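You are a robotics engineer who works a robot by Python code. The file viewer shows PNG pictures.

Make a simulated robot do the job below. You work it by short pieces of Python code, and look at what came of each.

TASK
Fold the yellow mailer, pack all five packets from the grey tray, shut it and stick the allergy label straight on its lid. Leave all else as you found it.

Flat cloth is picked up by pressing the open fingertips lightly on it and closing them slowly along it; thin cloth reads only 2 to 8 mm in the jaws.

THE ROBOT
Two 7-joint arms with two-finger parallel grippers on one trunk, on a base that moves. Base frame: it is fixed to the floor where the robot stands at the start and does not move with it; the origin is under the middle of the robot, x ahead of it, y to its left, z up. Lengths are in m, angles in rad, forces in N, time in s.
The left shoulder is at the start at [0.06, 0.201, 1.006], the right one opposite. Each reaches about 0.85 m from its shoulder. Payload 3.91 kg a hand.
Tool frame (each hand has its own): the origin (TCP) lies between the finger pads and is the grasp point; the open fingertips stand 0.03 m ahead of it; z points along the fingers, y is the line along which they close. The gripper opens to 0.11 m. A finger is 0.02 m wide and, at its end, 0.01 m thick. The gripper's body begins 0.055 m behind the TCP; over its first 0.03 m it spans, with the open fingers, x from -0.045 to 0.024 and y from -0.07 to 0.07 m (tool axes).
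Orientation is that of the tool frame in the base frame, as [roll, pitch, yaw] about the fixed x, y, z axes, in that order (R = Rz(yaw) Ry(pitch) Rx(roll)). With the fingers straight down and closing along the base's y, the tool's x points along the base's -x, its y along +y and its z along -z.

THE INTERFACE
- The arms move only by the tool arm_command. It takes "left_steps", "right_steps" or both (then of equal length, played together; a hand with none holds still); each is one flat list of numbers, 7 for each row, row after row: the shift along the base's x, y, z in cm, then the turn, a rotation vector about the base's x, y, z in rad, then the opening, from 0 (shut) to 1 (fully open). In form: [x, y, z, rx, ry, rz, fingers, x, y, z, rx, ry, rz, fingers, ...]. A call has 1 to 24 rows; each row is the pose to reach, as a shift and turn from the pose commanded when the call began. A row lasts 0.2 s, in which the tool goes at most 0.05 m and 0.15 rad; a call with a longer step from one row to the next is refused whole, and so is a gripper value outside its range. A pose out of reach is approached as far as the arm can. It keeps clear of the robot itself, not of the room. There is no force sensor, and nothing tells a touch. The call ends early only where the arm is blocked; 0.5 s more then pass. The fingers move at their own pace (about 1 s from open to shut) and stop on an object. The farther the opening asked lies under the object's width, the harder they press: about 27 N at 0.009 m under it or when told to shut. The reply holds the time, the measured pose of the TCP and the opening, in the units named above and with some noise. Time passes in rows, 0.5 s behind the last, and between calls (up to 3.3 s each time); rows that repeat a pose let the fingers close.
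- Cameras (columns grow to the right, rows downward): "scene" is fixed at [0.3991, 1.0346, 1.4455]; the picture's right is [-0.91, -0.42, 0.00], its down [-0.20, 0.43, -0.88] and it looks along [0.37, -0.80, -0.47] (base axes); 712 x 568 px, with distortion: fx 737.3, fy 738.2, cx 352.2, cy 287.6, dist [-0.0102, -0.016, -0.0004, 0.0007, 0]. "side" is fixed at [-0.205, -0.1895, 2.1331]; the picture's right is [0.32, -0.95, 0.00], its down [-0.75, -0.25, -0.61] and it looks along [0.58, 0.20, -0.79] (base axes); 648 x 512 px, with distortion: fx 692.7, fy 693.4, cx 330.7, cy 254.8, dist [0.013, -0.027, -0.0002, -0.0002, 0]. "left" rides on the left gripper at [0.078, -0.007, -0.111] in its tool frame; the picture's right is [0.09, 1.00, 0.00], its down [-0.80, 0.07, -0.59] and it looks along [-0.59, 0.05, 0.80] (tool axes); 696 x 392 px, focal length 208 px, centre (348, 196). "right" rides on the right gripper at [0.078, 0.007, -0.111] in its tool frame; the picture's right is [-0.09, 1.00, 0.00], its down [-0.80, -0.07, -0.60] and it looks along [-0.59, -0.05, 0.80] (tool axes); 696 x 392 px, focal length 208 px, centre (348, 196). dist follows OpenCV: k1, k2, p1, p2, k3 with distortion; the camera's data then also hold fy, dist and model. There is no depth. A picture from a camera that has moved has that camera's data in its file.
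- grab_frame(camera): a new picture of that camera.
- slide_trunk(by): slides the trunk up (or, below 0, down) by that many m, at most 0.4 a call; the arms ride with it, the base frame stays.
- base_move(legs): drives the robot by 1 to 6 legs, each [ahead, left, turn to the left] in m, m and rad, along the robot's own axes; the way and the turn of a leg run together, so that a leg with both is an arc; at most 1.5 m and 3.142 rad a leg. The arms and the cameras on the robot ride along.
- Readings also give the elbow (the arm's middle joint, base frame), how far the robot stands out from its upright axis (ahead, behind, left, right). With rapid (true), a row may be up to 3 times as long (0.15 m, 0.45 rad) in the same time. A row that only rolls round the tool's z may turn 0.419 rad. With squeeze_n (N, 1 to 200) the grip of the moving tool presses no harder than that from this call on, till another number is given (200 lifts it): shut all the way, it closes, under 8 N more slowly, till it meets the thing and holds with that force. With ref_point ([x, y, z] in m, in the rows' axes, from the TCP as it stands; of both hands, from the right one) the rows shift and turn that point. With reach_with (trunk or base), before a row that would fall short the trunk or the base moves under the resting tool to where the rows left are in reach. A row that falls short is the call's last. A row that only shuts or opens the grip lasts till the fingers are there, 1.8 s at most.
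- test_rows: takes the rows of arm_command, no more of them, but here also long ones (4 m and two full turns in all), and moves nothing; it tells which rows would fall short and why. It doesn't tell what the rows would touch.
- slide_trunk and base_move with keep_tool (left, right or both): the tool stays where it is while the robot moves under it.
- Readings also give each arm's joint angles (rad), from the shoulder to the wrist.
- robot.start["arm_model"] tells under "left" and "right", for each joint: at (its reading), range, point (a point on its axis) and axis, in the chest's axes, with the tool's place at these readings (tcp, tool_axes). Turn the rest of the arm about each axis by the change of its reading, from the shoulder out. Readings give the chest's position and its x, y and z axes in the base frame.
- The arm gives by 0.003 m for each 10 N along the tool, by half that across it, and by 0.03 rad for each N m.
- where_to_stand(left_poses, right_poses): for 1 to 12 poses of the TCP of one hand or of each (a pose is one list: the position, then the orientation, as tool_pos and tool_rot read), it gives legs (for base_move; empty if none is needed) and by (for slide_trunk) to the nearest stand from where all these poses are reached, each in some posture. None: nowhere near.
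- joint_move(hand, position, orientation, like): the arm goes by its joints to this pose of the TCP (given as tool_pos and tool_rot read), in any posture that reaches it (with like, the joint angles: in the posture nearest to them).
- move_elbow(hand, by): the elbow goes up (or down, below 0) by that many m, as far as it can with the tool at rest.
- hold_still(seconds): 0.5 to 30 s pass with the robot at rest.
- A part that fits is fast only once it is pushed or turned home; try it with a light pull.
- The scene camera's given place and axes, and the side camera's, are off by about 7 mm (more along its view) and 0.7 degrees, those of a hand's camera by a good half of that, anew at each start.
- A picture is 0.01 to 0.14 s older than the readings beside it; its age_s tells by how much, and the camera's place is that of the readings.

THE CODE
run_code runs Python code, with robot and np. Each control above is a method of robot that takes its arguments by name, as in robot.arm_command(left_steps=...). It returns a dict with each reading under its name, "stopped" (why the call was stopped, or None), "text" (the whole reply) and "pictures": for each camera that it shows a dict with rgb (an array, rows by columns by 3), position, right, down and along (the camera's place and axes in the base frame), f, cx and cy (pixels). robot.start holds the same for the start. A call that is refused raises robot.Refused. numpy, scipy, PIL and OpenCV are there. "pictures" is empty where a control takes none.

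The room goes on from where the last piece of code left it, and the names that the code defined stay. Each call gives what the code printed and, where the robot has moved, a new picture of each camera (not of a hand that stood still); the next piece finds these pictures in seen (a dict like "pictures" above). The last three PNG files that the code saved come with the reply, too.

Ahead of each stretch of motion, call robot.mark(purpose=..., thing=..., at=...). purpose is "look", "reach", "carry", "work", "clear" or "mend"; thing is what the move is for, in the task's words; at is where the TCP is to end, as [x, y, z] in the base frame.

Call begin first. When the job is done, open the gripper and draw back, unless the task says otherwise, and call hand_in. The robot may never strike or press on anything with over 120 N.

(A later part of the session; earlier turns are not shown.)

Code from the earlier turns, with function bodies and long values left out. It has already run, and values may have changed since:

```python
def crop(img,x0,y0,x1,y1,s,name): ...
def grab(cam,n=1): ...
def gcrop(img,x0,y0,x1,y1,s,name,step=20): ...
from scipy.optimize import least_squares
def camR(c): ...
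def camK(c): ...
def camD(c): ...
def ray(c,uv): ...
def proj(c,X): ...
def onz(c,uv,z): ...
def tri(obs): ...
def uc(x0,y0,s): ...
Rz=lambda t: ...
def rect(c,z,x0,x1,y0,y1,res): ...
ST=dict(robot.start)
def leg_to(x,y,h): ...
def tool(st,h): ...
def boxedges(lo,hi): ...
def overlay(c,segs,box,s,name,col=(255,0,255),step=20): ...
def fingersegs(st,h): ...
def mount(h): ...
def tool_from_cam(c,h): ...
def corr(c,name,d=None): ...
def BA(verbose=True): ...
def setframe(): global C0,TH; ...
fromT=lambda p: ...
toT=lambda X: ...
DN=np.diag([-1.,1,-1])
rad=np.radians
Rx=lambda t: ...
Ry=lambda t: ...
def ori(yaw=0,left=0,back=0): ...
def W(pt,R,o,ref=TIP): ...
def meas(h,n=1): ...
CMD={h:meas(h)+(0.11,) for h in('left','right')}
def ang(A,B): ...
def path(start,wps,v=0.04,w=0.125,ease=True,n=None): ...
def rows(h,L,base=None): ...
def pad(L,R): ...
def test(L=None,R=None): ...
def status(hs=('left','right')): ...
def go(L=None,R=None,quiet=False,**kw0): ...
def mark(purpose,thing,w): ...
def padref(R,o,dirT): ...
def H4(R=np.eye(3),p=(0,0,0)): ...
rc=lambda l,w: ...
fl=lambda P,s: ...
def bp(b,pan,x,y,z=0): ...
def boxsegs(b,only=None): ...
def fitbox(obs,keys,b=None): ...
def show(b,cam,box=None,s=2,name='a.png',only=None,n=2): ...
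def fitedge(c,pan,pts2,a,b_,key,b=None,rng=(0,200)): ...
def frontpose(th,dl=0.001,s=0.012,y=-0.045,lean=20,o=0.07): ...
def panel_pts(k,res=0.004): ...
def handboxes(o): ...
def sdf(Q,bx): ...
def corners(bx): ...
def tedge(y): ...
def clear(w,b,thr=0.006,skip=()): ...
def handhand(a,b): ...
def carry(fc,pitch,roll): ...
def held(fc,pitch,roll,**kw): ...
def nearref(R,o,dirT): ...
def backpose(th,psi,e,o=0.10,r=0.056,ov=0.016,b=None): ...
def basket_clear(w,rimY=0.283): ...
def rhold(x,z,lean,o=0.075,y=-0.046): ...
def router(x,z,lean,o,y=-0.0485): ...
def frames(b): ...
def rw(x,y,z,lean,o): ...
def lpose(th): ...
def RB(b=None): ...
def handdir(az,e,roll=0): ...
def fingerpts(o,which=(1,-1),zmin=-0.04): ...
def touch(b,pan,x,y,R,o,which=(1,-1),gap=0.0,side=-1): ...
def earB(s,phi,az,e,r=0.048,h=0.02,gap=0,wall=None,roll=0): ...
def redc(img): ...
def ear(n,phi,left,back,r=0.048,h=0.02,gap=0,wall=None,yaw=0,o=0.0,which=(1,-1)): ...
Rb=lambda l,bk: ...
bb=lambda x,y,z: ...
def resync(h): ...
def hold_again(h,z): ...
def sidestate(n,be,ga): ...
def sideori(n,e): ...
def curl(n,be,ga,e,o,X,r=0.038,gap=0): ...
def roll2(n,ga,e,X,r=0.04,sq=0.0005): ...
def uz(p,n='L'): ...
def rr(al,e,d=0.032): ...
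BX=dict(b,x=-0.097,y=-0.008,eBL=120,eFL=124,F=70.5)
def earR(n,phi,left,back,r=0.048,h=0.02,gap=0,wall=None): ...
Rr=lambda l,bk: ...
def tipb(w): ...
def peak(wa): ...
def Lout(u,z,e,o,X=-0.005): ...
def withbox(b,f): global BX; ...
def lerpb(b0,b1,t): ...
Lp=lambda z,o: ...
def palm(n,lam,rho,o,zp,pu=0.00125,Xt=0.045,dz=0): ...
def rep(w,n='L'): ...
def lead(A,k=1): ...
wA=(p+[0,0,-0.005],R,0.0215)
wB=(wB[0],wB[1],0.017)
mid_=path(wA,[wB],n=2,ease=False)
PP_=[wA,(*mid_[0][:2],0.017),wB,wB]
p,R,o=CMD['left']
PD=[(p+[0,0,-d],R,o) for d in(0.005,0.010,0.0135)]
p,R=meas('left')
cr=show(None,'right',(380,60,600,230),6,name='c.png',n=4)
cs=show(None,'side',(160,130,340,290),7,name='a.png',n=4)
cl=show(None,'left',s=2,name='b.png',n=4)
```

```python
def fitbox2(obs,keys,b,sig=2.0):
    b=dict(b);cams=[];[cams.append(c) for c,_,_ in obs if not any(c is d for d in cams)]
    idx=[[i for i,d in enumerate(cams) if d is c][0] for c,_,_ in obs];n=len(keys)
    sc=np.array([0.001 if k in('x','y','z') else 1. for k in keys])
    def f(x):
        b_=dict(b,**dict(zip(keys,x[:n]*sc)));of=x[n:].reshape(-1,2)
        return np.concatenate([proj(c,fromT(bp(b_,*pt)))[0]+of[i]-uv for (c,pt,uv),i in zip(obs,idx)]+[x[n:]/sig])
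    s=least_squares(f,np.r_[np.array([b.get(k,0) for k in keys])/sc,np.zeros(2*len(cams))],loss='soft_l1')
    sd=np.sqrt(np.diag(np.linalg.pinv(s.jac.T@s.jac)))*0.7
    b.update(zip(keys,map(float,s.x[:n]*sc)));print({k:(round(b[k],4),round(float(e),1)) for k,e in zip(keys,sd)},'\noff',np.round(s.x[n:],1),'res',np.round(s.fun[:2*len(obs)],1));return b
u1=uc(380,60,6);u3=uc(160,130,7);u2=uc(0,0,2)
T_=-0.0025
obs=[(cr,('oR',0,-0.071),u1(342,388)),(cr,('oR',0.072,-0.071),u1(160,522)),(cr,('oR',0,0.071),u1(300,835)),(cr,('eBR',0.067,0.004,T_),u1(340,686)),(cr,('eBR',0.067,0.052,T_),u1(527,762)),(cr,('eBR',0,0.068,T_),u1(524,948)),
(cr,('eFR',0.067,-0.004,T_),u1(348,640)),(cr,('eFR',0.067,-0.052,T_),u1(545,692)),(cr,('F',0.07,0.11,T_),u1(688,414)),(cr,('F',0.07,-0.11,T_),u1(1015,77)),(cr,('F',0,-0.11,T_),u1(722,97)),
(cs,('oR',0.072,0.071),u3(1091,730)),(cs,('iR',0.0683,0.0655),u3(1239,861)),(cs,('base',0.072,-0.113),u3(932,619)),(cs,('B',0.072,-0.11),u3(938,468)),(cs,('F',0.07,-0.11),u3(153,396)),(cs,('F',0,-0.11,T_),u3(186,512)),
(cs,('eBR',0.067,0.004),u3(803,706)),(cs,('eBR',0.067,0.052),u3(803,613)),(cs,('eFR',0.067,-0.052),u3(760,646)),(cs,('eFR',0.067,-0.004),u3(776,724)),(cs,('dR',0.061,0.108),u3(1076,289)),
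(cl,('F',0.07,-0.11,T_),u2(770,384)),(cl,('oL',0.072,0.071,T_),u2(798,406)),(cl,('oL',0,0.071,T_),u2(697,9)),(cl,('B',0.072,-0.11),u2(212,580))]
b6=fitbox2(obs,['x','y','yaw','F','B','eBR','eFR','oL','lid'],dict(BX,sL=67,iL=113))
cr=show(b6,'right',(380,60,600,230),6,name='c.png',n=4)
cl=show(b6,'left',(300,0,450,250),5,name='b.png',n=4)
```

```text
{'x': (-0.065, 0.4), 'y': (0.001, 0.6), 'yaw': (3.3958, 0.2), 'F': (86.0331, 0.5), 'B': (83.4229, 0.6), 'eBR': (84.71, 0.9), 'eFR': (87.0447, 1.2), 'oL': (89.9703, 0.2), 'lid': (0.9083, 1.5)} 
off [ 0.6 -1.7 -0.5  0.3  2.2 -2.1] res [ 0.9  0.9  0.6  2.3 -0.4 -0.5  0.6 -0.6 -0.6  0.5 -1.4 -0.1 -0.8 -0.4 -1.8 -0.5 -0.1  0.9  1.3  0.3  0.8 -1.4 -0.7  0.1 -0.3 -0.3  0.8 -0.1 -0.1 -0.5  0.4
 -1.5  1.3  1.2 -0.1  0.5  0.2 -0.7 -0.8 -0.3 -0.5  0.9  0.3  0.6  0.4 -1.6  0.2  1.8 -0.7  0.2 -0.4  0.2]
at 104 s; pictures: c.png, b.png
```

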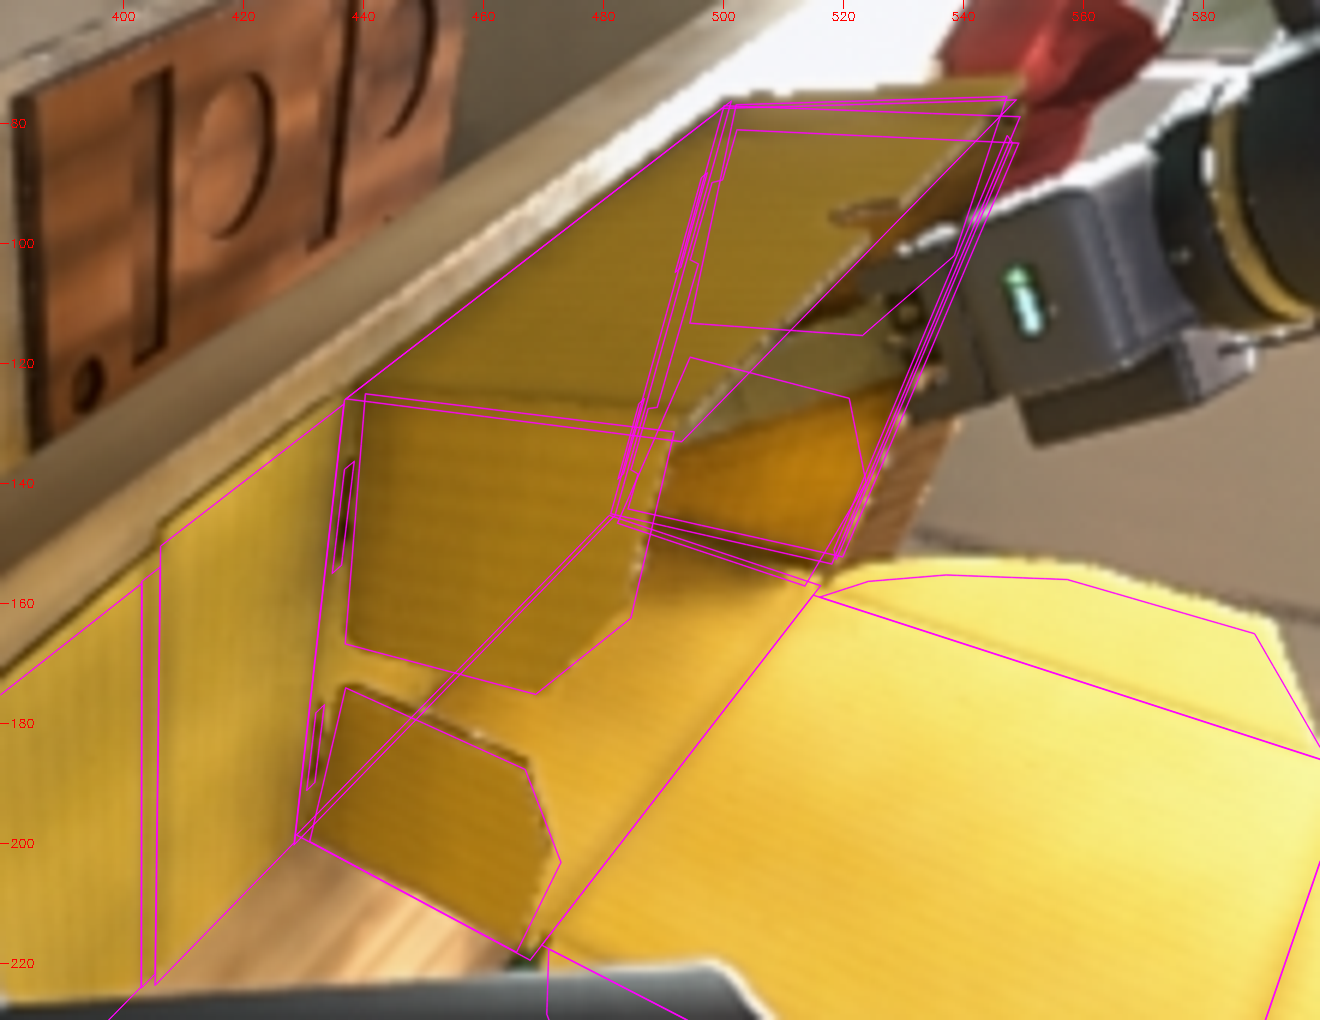

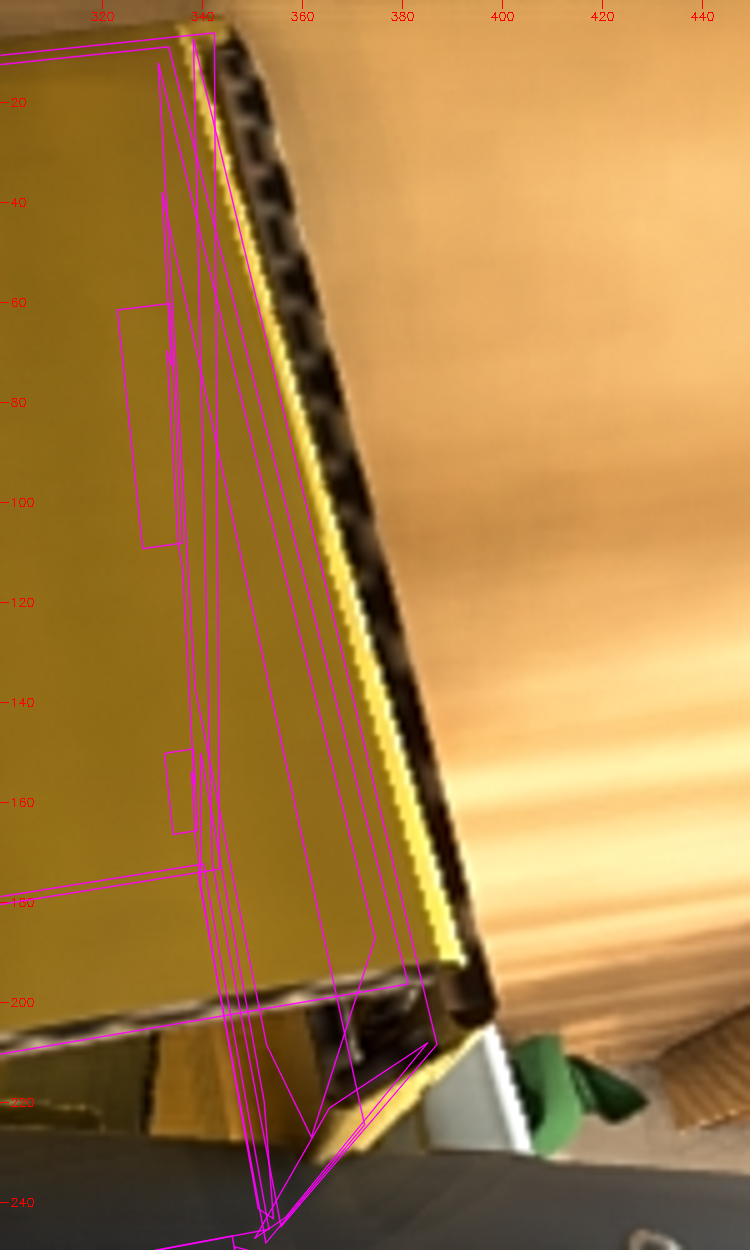

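```python
BX.update(b6)
wps=[W(bb(-0.05,-0.24,0.085),RB()@ori(28,left=-32),0.02),W(bb(-0.02,-0.17,0.105),RB()@ori(65,left=-17),0.05),W(bb(0.0,-0.12,0.095),Rr(8,0),0.067),W(bb(0.0016,-0.113,0.080),Rr(8,0),0.067)]
RA=path(CMD['right'],wps,v=0.035,w=0.14)
for w in RA: print(tipb(w),round(w[2],3),clear(w,BX,0.012),handhand(CMD['left'],w))
test(None,RA)
```

```text
[-0.11  -0.293  0.039] 0.003 [] (0.324, 'body/f+tip')
[-0.091 -0.28   0.054] 0.007 [] (0.303, 'joint/body')
[-0.075 -0.267  0.067] 0.011 [] (0.283, 'joint/body')
[-0.061 -0.254  0.077] 0.016 [] (0.264, 'joint/body')
[-0.05  -0.24   0.085] 0.02 [] (0.246, 'joint/body')
[-0.043 -0.227  0.091] 0.026 [] (0.229, 'joint/body')
[-0.037 -0.214  0.096] 0.031 [] (0.212, 'joint/body')
[-0.032 -0.2    0.101] 0.037 [] (0.196, 'joint/body')
[-0.027 -0.186  0.104] 0.043 [] (0.181, 'joint/body')
[-0.021 -0.172  0.105] 0.049 [] (0.168, 'joint/body')
[-0.015 -0.158  0.104] 0.054 [] (0.156, 'joint/body')
[-0.009 -0.143  0.102] 0.059 [] (0.144, 'joint/body')
[-0.003 -0.128  0.098] 0.064 [] (0.129, 'joint/motor')
[ 0.001 -0.118  0.093] 0.067 [] (0.118, 'joint/motor')
[ 0.002 -0.113  0.08 ] 0.067 ['eBR/f-tip 7.5', 'eFR/f+tip 9.3'] (0.112, 'joint/motor')
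every row is in reach
at 104 s; pictures: scene, side
```

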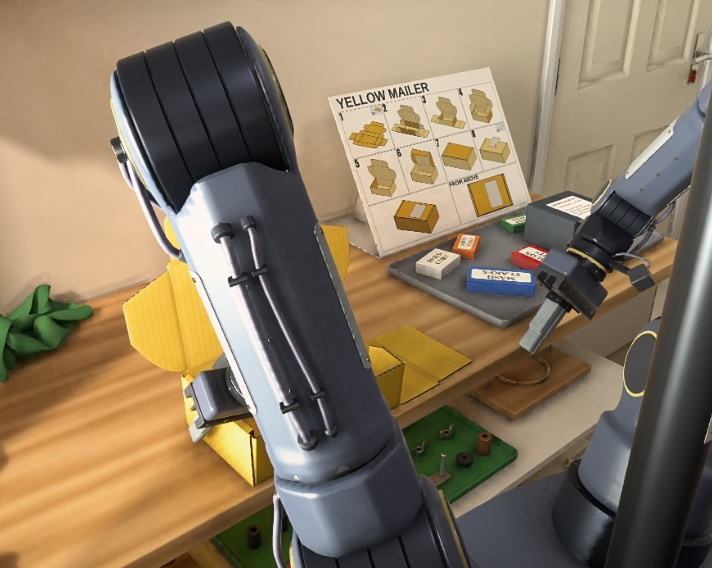

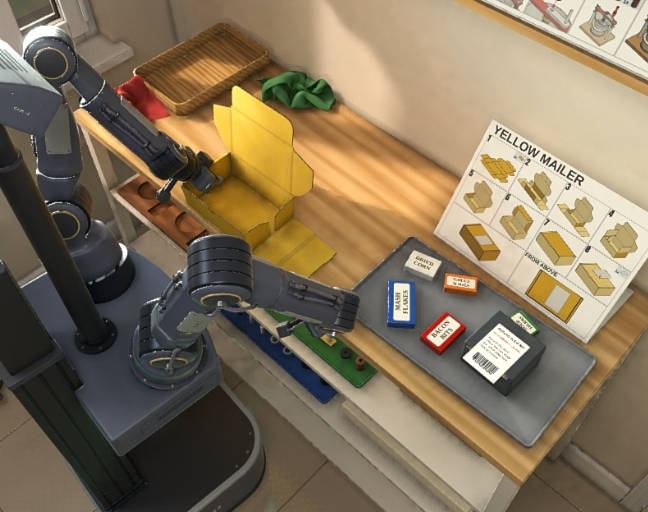

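```python
p,R,o=CMD['left'];LPRESS=CMD['left']
LE=[CMD['left']]*(len(RA)-2)+[(p+[0,0,0.004],R,o),(p+[0,0,0.007],R,o)]
mark('mend','right ears of the mailer, to draw the long walls upright again',RA[-1])
ok=go(LE,RA)
cr=show(BX,'right',(230,100,470,240),5,name='c.png',n=2)
if ok:
    RP=[W(bb(x,-0.113,z),Rr(8,0),o) for x,z,o in[(0.0016,0.070,0.067),(0.0016,0.0665,0.062),(0.001,0.065,0.057),(0.0005,0.0635,0.052),(0,0.062,0.048),(0,0.0605,0.048),(0,0.060,0.048)]]
    mark('mend','draw the long walls of the mailer upright',RP[-1])
    ok=go(None,RP)
cr=show(dict(BX,F=91,B=91),'right',(230,100,470,240),5,name='a.png',n=3)
cl=show(None,'left',(270,100,470,250),6,name='b.png',n=4)
```

```text
t 107.4
left tip [-0.0488  0.1165  0.017 ] err mm [-2.1 -3.4  3. ] rot [-0.028  0.031  0.003] open 0.0214 q [-0.463, 0.363, -0.108, 2.377, -1.691, 0.677, 1.773] elb [-0.3   0.2   0.46]
right tip [-0.0573 -0.1122  0.08  ] err mm [-0.7 -0.5 -0. ] rot [ 0.003 -0.002  0.001] open 0.0671 q [-0.129, 0.487, 0.41, 1.749, -0.412, 1.091, -0.935] elb [-0.27 -0.34  0.43]
t 108.8
left tip [-0.049   0.1169  0.0165] err mm [-2.3 -3.   2.5] rot [-0.026  0.031  0.003] open 0.0214 q [-0.463, 0.367, -0.108, 2.377, -1.696, 0.679, 1.78] elb [-0.3   0.2   0.46]
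right tip [-0.0576 -0.1109  0.0652] err mm [0.7 0.9 5.2] rot [ 0.01  -0.007 -0.   ] open 0.0477 q [-0.124, 0.506, 0.4, 1.777, -0.428, 1.04, -0.93] elb [-0.26 -0.34  0.43]
at 109 s; pictures: scene, right, side, c.png, a.png, b.png
```

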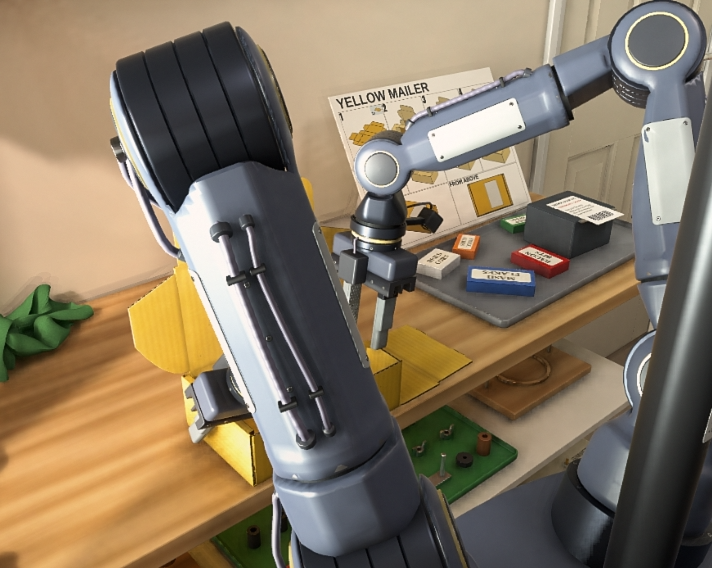

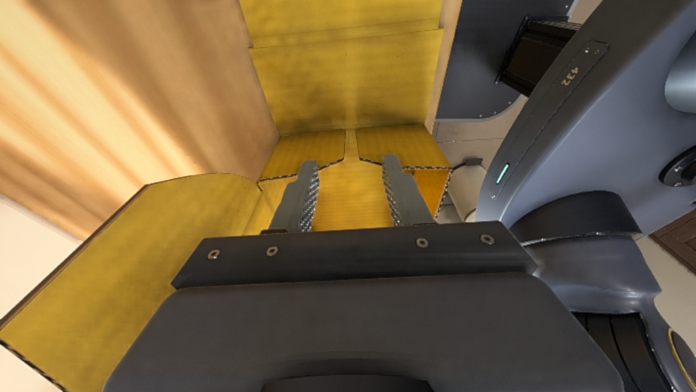

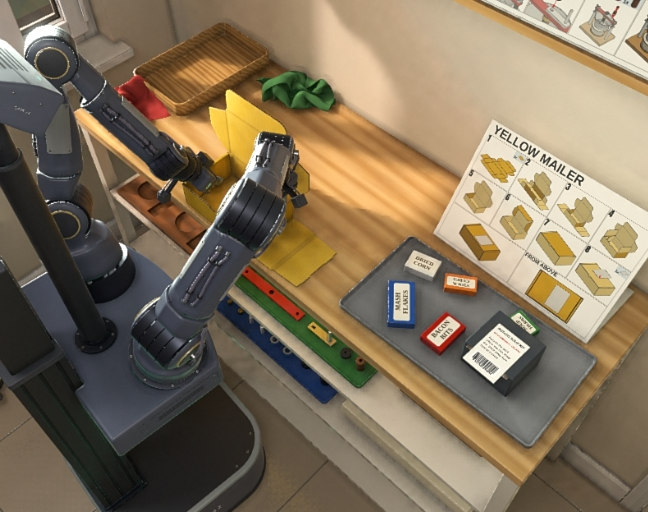

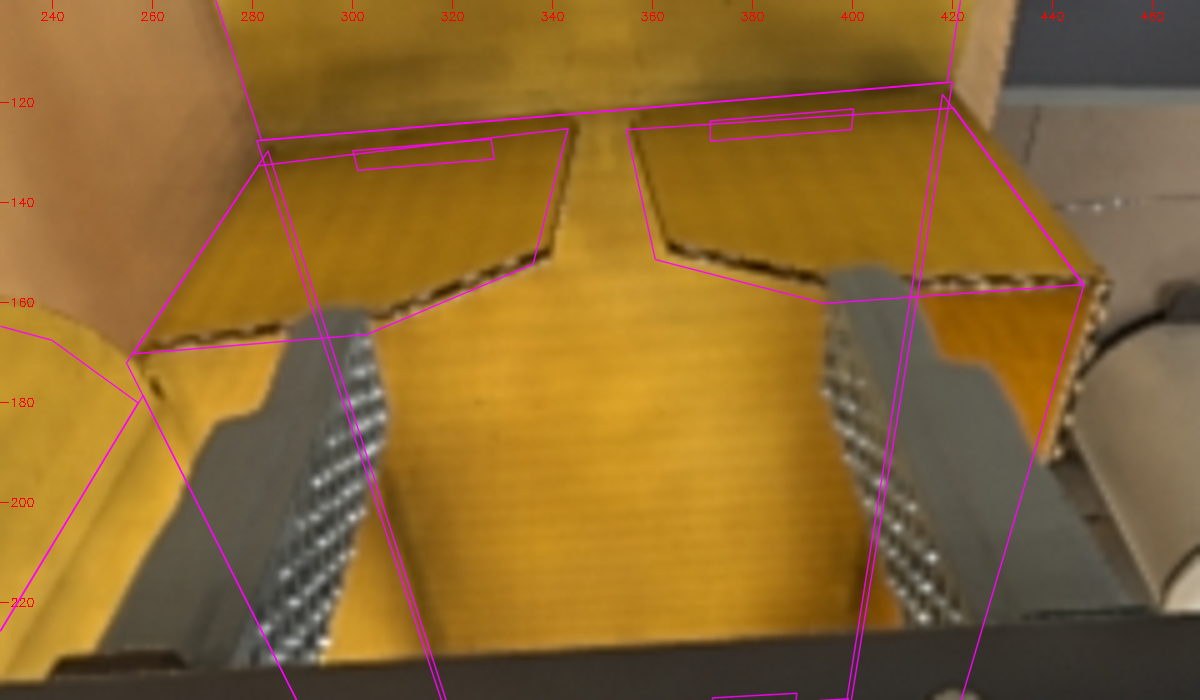

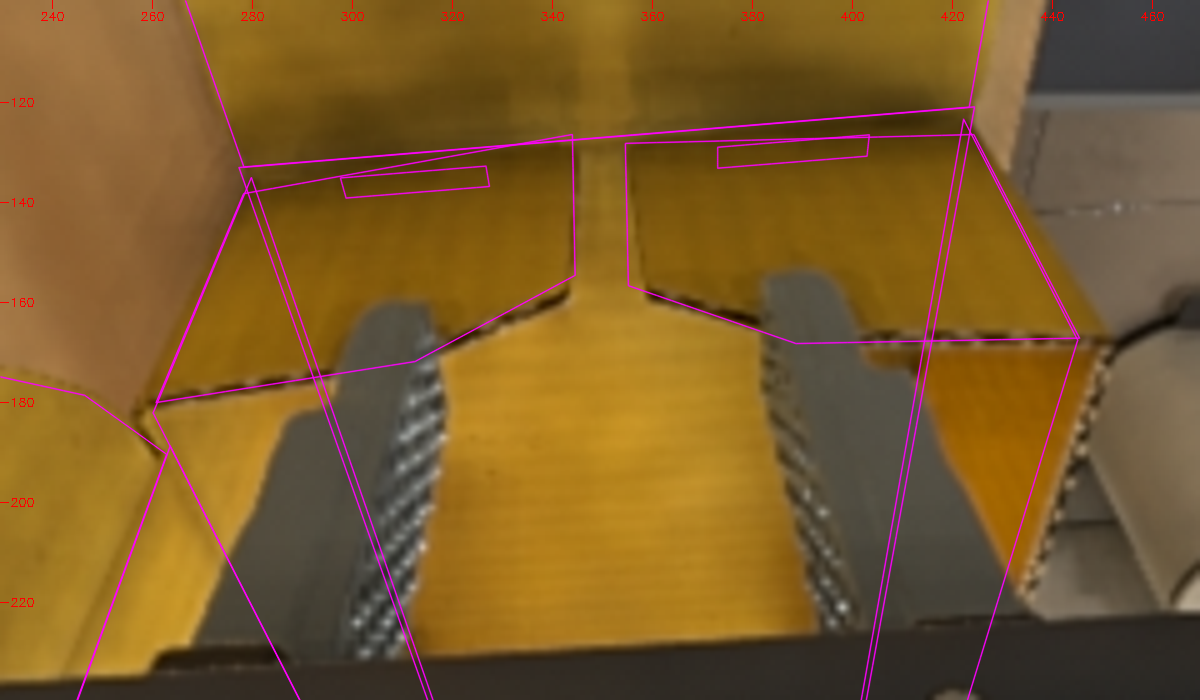

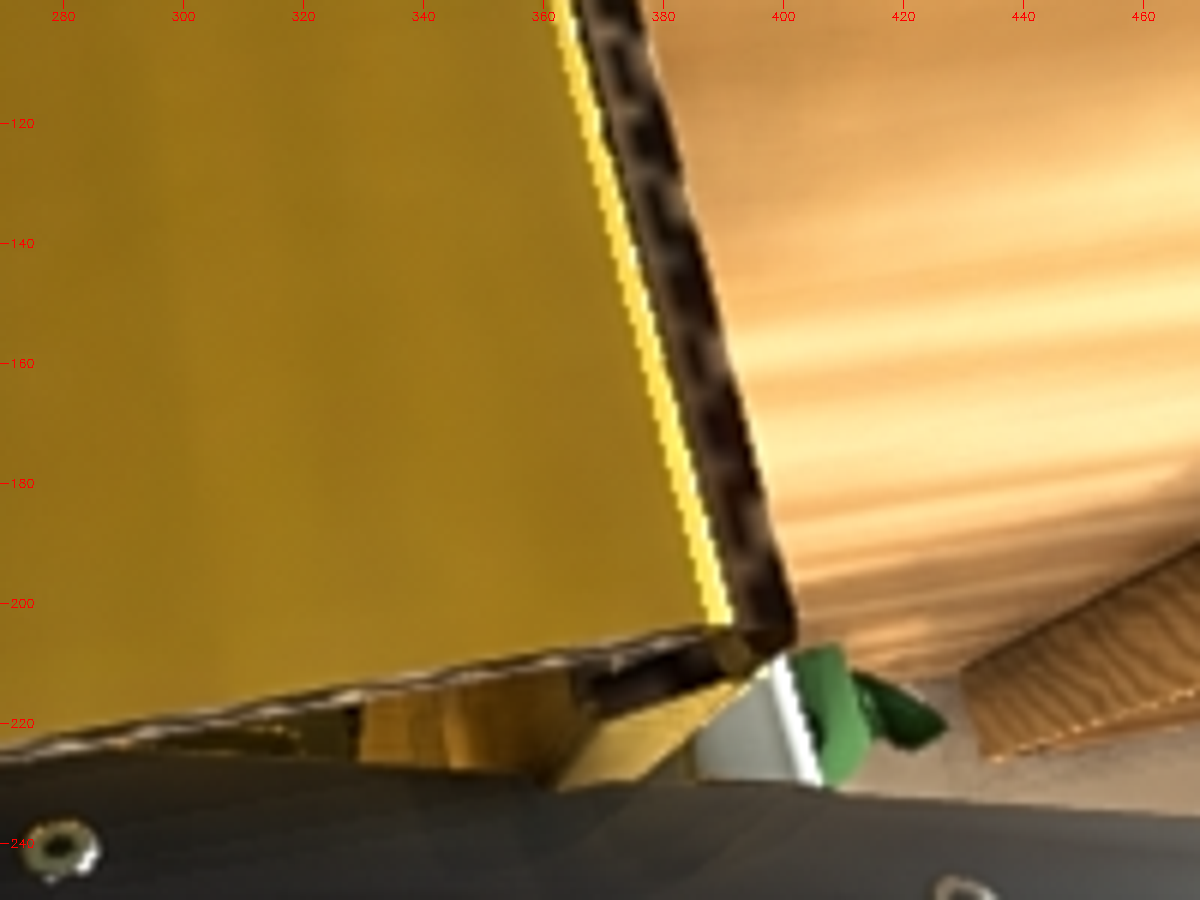

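```python
p,R,o=CMD['left']
PD=[(p+[0,0,-d],R,o) for d in(0.005,0.009)]
mark('work','press the top of the left inner wall home',PD[-1])
ok=go(PD,None)
cl=show(None,'left',(320,170,430,240),10,name='b.png',n=4)
c2=show(None,'scene',(170,360,300,510),6,name='c.png',n=4)
p,R=meas('left');print(rep((p,R,ST['left_opening'])))
```

```text
t 109.6
left tip [-0.0489  0.116   0.0156] err mm [-2.2 -3.9 10.6] rot [-0.026  0.026  0.003] open 0.0214 q [-0.461, 0.377, -0.11, 2.375, -1.71, 0.679, 1.796] elb [-0.3   0.2   0.46]
right tip [-0.0577 -0.1109  0.0651] err mm [0.6 0.9 5.1] rot [ 0.01  -0.009 -0.   ] open 0.0476 q [-0.124, 0.508, 0.398, 1.777, -0.429, 1.037, -0.93] elb [-0.26 -0.34  0.43]
('in', array([ 0.014, -0.008,  0.007]), 'inlow', np.float64(0.005), 'out', array([0.015, 0.013, 0.012]), 'palm', array([-0.047, -0.009,  0.068]))
at 110 s; pictures: scene, side, b.png, c.png
```

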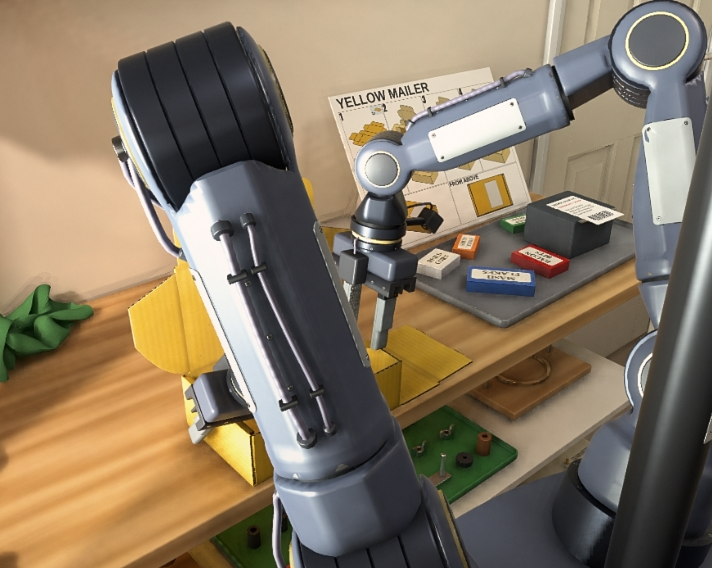

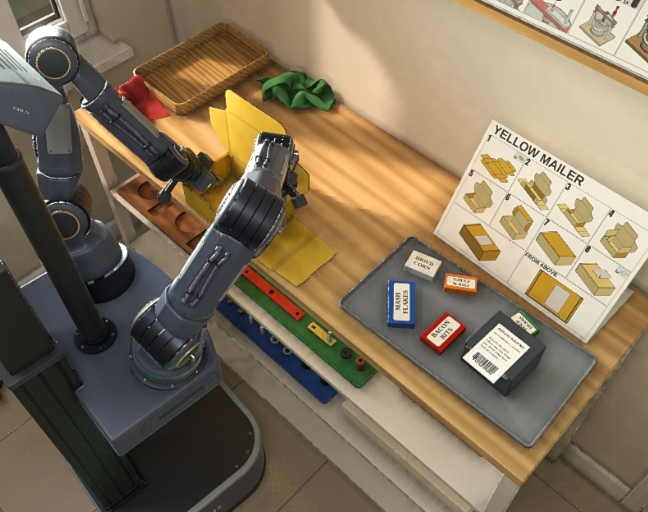

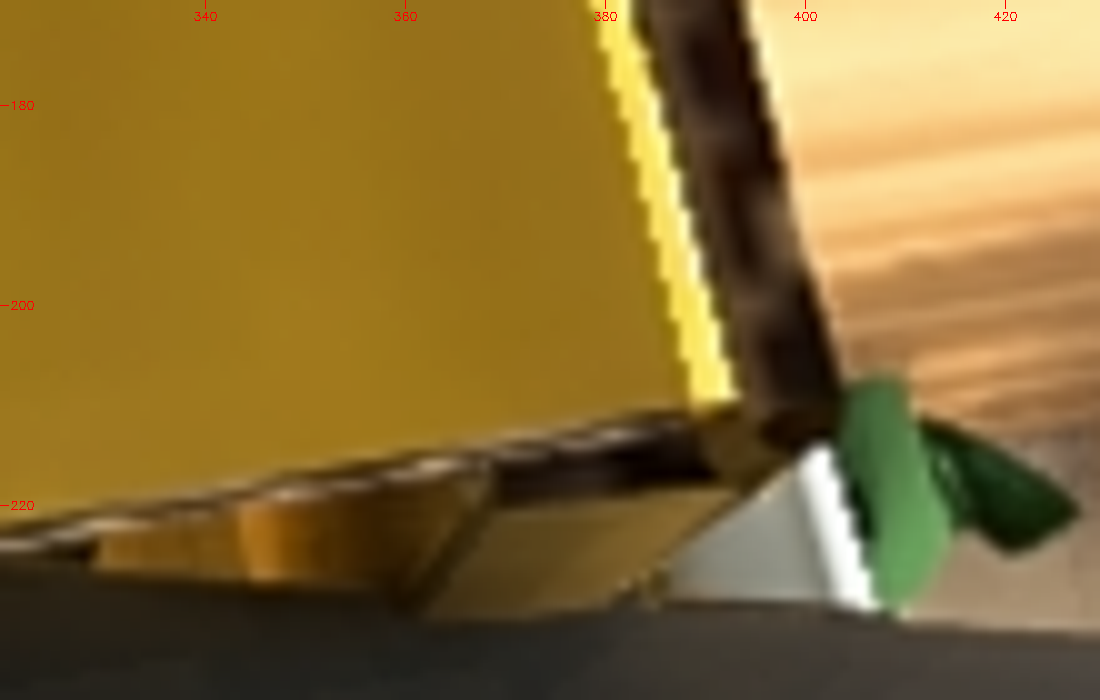

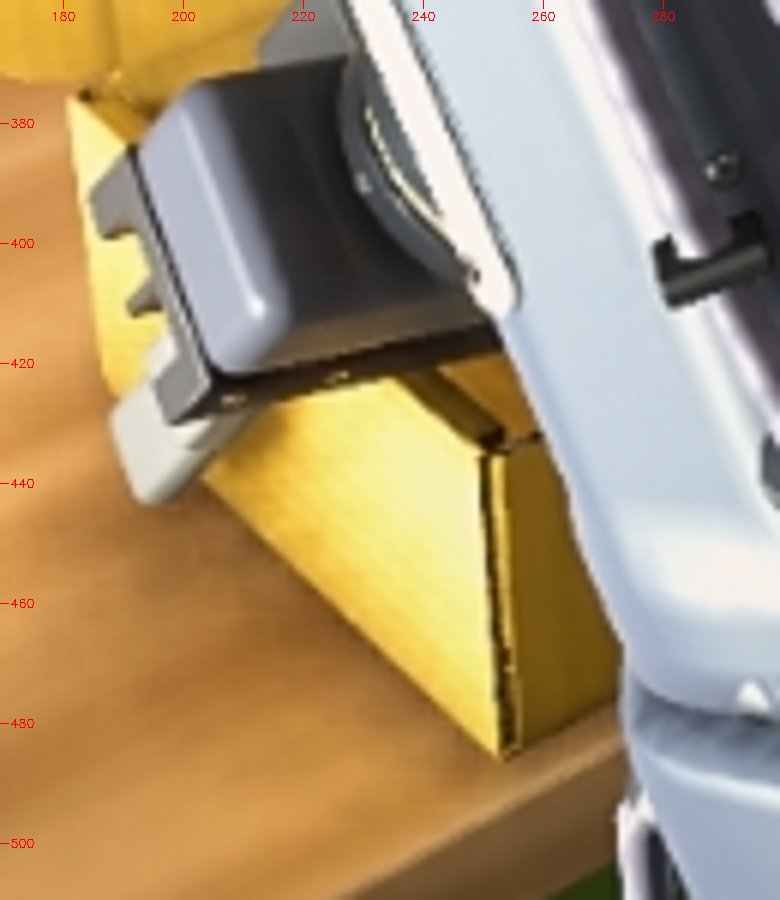

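```python
p,R,o=CMD['left']
LO=[(p+[0,-0.002,0.008],R,0.03),(p+[0,-0.005,0.016],R,0.045),(p+[0,-0.006,0.022],R,0.045)]
mark('clear','left side wall of the mailer',LO[-1])
ok=go(LO,None)
cl=show(None,'left',(270,60,470,250),5,name='b.png',n=4)
c2=show(None,'scene',(170,360,300,510),6,name='c.png',n=4)
cs=show(dict(BX,sL=90,iL=90),'side',(150,130,310,260),7,name='a.png',n=4)
```

```text
t 110.9
left tip [-0.0473  0.1129  0.0275] err mm [-0.6 -1.   0.5] rot [-0.001  0.006 -0.002] open 0.0447 q [-0.489, 0.356, -0.091, 2.374, -1.67, 0.728, 1.763] elb [-0.3   0.2   0.46]
right tip [-0.0583 -0.1114  0.0657] err mm [-0.   0.4  5.7] rot [ 0.006 -0.003  0.001] open 0.0472 q [-0.124, 0.504, 0.4, 1.777, -0.428, 1.044, -0.93] elb [-0.26 -0.34  0.43]
at 111 s; pictures: scene, left, side, b.png, c.png, a.png
```

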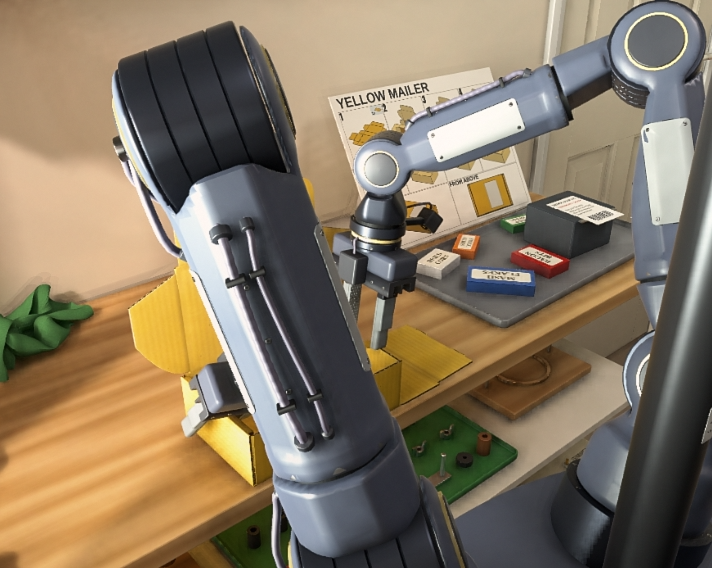

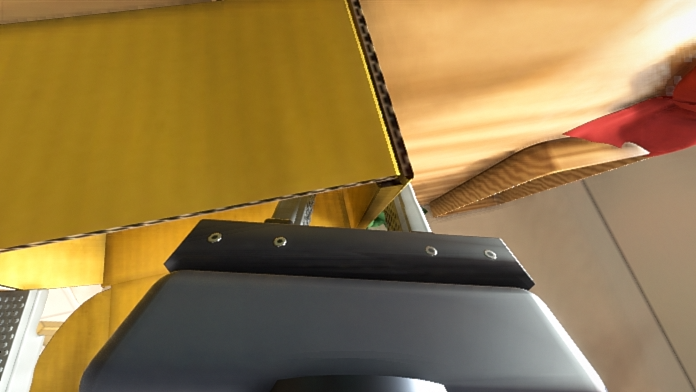

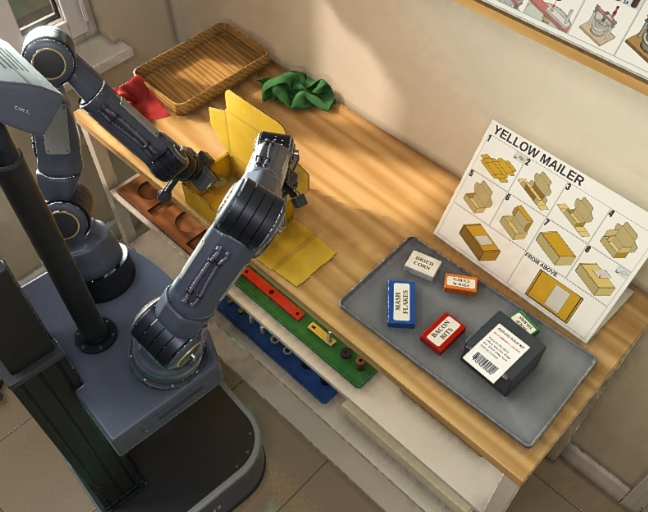

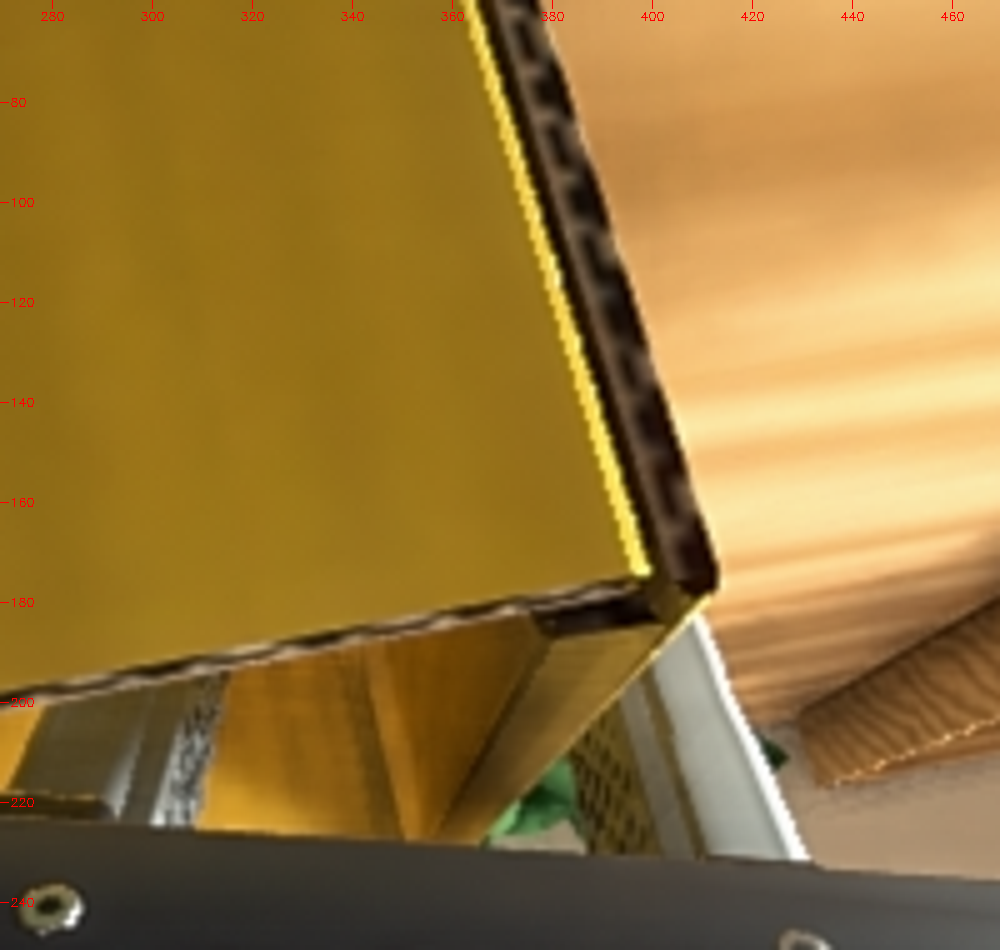

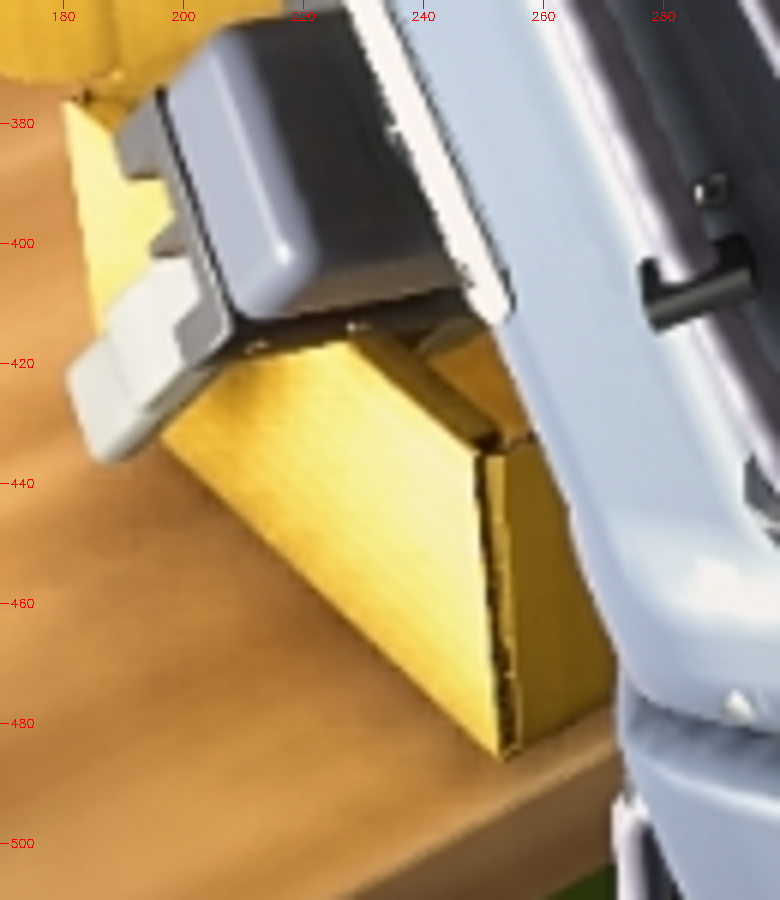

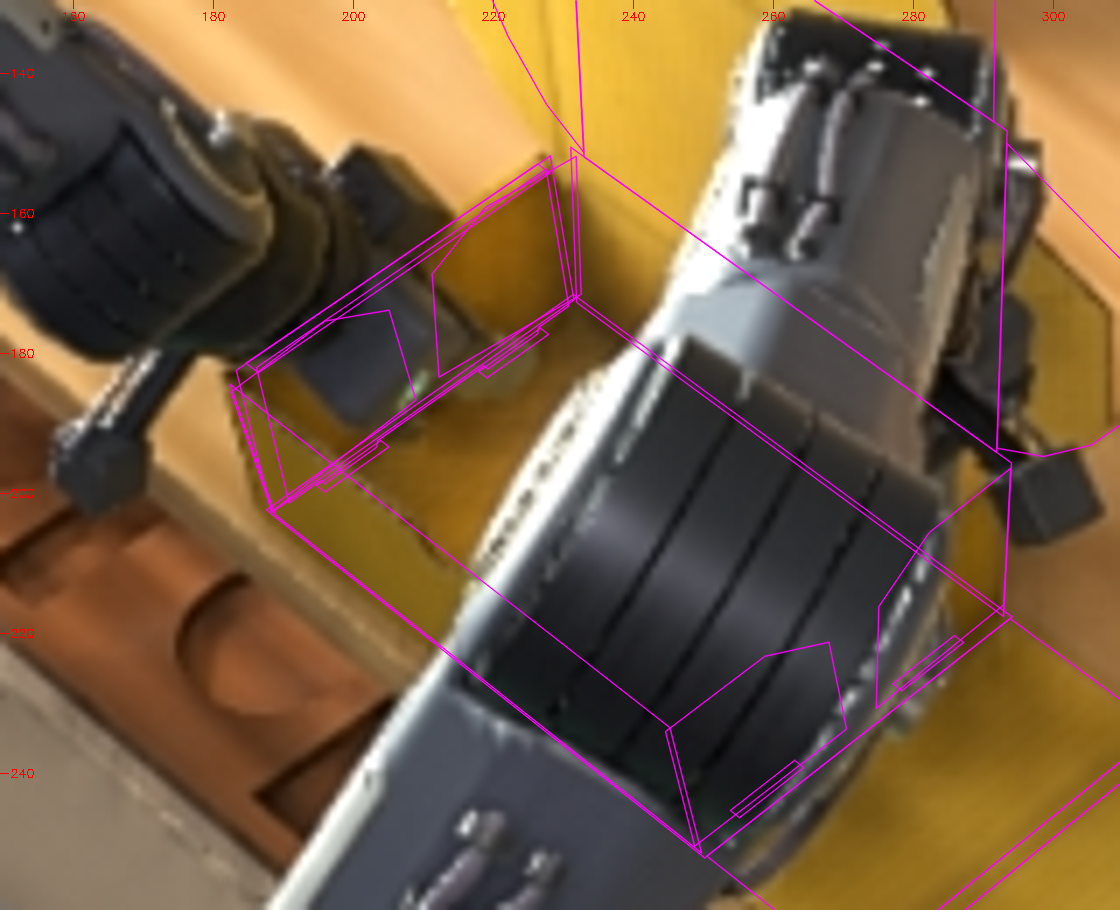

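```python
BX.update(oL=89.5,sL=91,iL=89.5,F=88.5,B=88.5)
B0=dict(BX);B1=dict(BX,yaw=-4.0,x=-0.096,y=-0.004)
p,R,o=CMD['left']
HX,HY,HO=0.008,0.060,0.032
def Lh(z): return W(bb(HX,HY,z),RB()@ori(0),HO)
wps=[W(bb(0.002,0.112,0.07),RB()@Rx(rad(8))@Ry(-rad(24))@DN,0.045),W(bb(0.002,0.100,0.100),RB()@Rx(rad(3))@Ry(-rad(12))@DN,0.04),W(bb(0.006,0.066,0.090),RB()@Ry(-rad(3))@DN,HO),Lh(0.045),Lh(0.004),Lh(-0.0035)]
LH=path(CMD['left'],wps,v=0.026)
p,R,o=CMD['right']
wps=[(p+[0,-0.002,0.028],R,o)]+withbox(B1,lambda:[W(bb(0.005,-0.19,0.10),RB()@ori(62,left=-20),0.02),W(bb(-0.035,-0.27,0.075),RB()@ori(25,left=-35),0.0),W(bb(-0.052,-0.305,0.03),sideori('R',45),0.0)])
RY=path(CMD['right'],wps,v=0.032,w=0.14)
print(len(LH),len(RY))
for i in range(max(len(LH),len(RY))):
    l=LH[min(i,len(LH)-1)];r=RY[min(i,len(RY)-1)]
    print(tipb(l),clear(l,BX,0.007),'|',tipb(r),clear(r,BX,0.01),handhand(l,r))
test(LH,RY)
```

```text
11 16
[0.017 0.112 0.038] [] | [-0.    -0.114  0.082] [] (0.111, 'joint/joint')
[0.006 0.113 0.056] [] | [-0.002 -0.119  0.091] [] (0.119, 'body/motor')
[0.002 0.112 0.073] [] | [-0.01  -0.131  0.095] [] (0.136, 'body/motor')
[0.001 0.107 0.093] [] | [-0.023 -0.15   0.097] [] (0.158, 'body/motor')
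[0.002 0.096 0.1  ] [] | [-0.036 -0.17   0.099] [] (0.177, 'body/motor')
[0.006 0.069 0.092] [] | [-0.048 -0.188  0.1  ] [] (0.177, 'body/motor')
[0.007 0.062 0.075] [] | [-0.059 -0.203  0.1  ] [] (0.194, 'body/body')
[0.008 0.06  0.047] [] | [-0.069 -0.218  0.097] [] (0.208, 'body/f+tip')
[0.008 0.06  0.023] [] | [-0.079 -0.233  0.092] [] (0.224, 'body/f+tip')
[0.008 0.06  0.005] ['base/f+tip 5.0'] | [-0.089 -0.247  0.086] [] (0.241, 'body/f+tip')
[ 0.008  0.06  -0.003] ['base/f+tip -3.5', 'table/f+tip -1.1', 'table/f-tip -1.1'] | [-0.097 -0.26   0.079] [] (0.257, 'body/f+tip')
[ 0.008  0.06  -0.003] ['base/f+tip -3.5', 'table/f+tip -1.1', 'table/f-tip -1.1'] | [-0.104 -0.271  0.071] [] (0.271, 'body/f+tip')
[ 0.008  0.06  -0.003] ['base/f+tip -3.5', 'table/f+tip -1.1', 'table/f-tip -1.1'] | [-0.111 -0.281  0.06 ] [] (0.284, 'body/f+tip')
[ 0.008  0.06  -0.003] ['base/f+tip -3.5', 'table/f+tip -1.1', 'table/f-tip -1.1'] | [-0.117 -0.29   0.047] [] (0.296, 'body/f+tip')
[ 0.008  0.06  -0.003] ['base/f+tip -3.5', 'table/f+tip -1.1', 'table/f-tip -1.1'] | [-0.121 -0.296  0.036] [] (0.305, 'body/f+tip')
[ 0.008  0.06  -0.003] ['base/f+tip -3.5', 'table/f+tip -1.1', 'table/f-tip -1.1'] | [-0.122 -0.299  0.03 ] [] (0.309, 'body/f+tip')
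every row is in reach
at 111 s; pictures: scene, side
```

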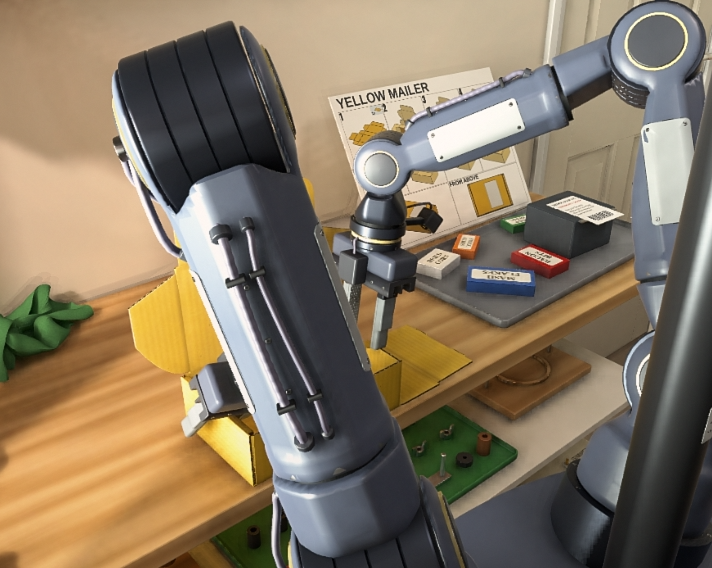

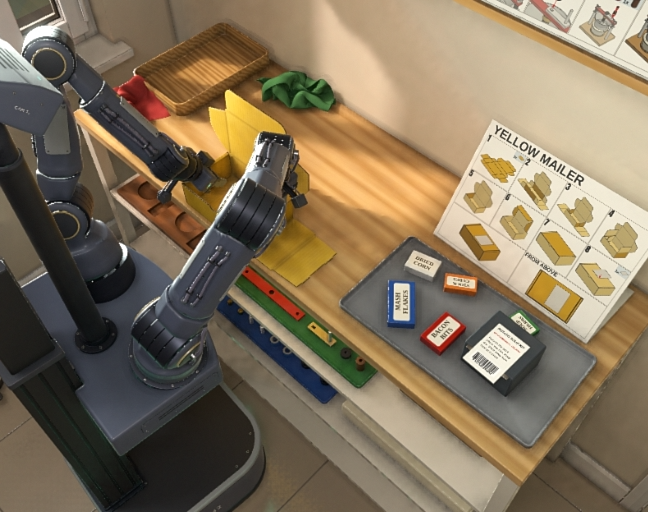

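```python
LV=path(CMD['left'],[Lp(0.046,0.036)],w=0.146,ease=False)
LV=LV[:-1]+[(*LV[-1][:2],0.02),Lp(0.046,0.0),Lp(0.046,0.0)]
ts=[0.1,0.35,0.65,0.9,1]
LS=[withbox(lerpb(B0,B1,t),lambda:Lp(0.046,0)) for t in ts]
for w in LV: print(tipb(w),round(w[2],3),clear(w,BX,0.005))
print(len(LV),len(RY))
n1=len(LV)
mark('reach','left wall of the mailer',LV[-1])
ok=go(LV,RY[:n1])
if ok:
    print(ST['left_opening'])
    LS2=LS+[withbox(B1,lambda:Lp(0.046,o)) for o in(0.02,HO)]+[withbox(B1,lambda:Lp(0.05,HO))]
    mark('carry','slide the mailer so its right side panel overhangs',LS[-1])
    ok=go(LS2,RY[n1:])
    BX.update(B1)
cs=show(BX,'side',(140,60,420,340),4,name='a.png')
cr=show(BX,'right',(320,30,600,250),5,name='c.png')
cl=show(BX,'left',(50,0,450,250),3.5,name='b.png')
```

```text
[0.019 0.112 0.03 ] 0.043 []
[0.013 0.111 0.033] 0.041 []
[0.007 0.111 0.037] 0.04 []
[0.001 0.11  0.041] 0.038 []
[-0.005  0.11   0.046] 0.02 ['oL/f+tip 4.7', 'sL/f+tip 4.7']
[-0.005  0.11   0.046] 0.0 ['eBL/f+tip 0.0', 'eFL/f+tip -1.7', 'oL/f+tip -5.2', 'sL/f-tip -1.6', 'iL/f-tip -3.5']
[-0.005  0.11   0.046] 0.0 ['eBL/f+tip 0.0', 'eFL/f+tip -1.7', 'oL/f+tip -5.2', 'sL/f-tip -1.6', 'iL/f-tip -3.5']
7 16
t 112.8
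left tip [-0.0763  0.109   0.0466] err mm [ 0.1 -1.   0.6] rot [-0.004 -0.004 -0.002] open 0.009 q [-0.175, 0.311, 0.052, 1.967, -0.428, 0.986, 0.572] elb [-0.31  0.24  0.45]
right tip [-0.1111 -0.2048  0.0988] err mm [ 0.3  0.6 -0.8] rot [ 0.001 -0.002 -0.004] open 0.0172 q [0.175, 0.127, 0.297, 1.997, -0.003, 1.009, -0.834] elb [-0.38 -0.38  0.46]
0.009
t 115.0
left tip [-0.0938  0.1051  0.0503] err mm [-0.5 -0.5  0.3] rot [ 0.001  0.006 -0.003] open 0.032 q [-0.175, 0.274, 0.08, 2.011, -0.431, 0.998, 0.473] elb [-0.32  0.24  0.46]
right tip [-0.1689 -0.3035  0.0286] err mm [ 0.2  1.1 -1.4] rot [ 0.002 -0.003  0.003] open 0.0 q [0.583, 0.225, -0.049, 2.087, 0.422, 1.112, -0.848] elb [-0.37 -0.41  0.44]
at 115 s; pictures: scene, right, left, side, a.png, c.png, b.png
```

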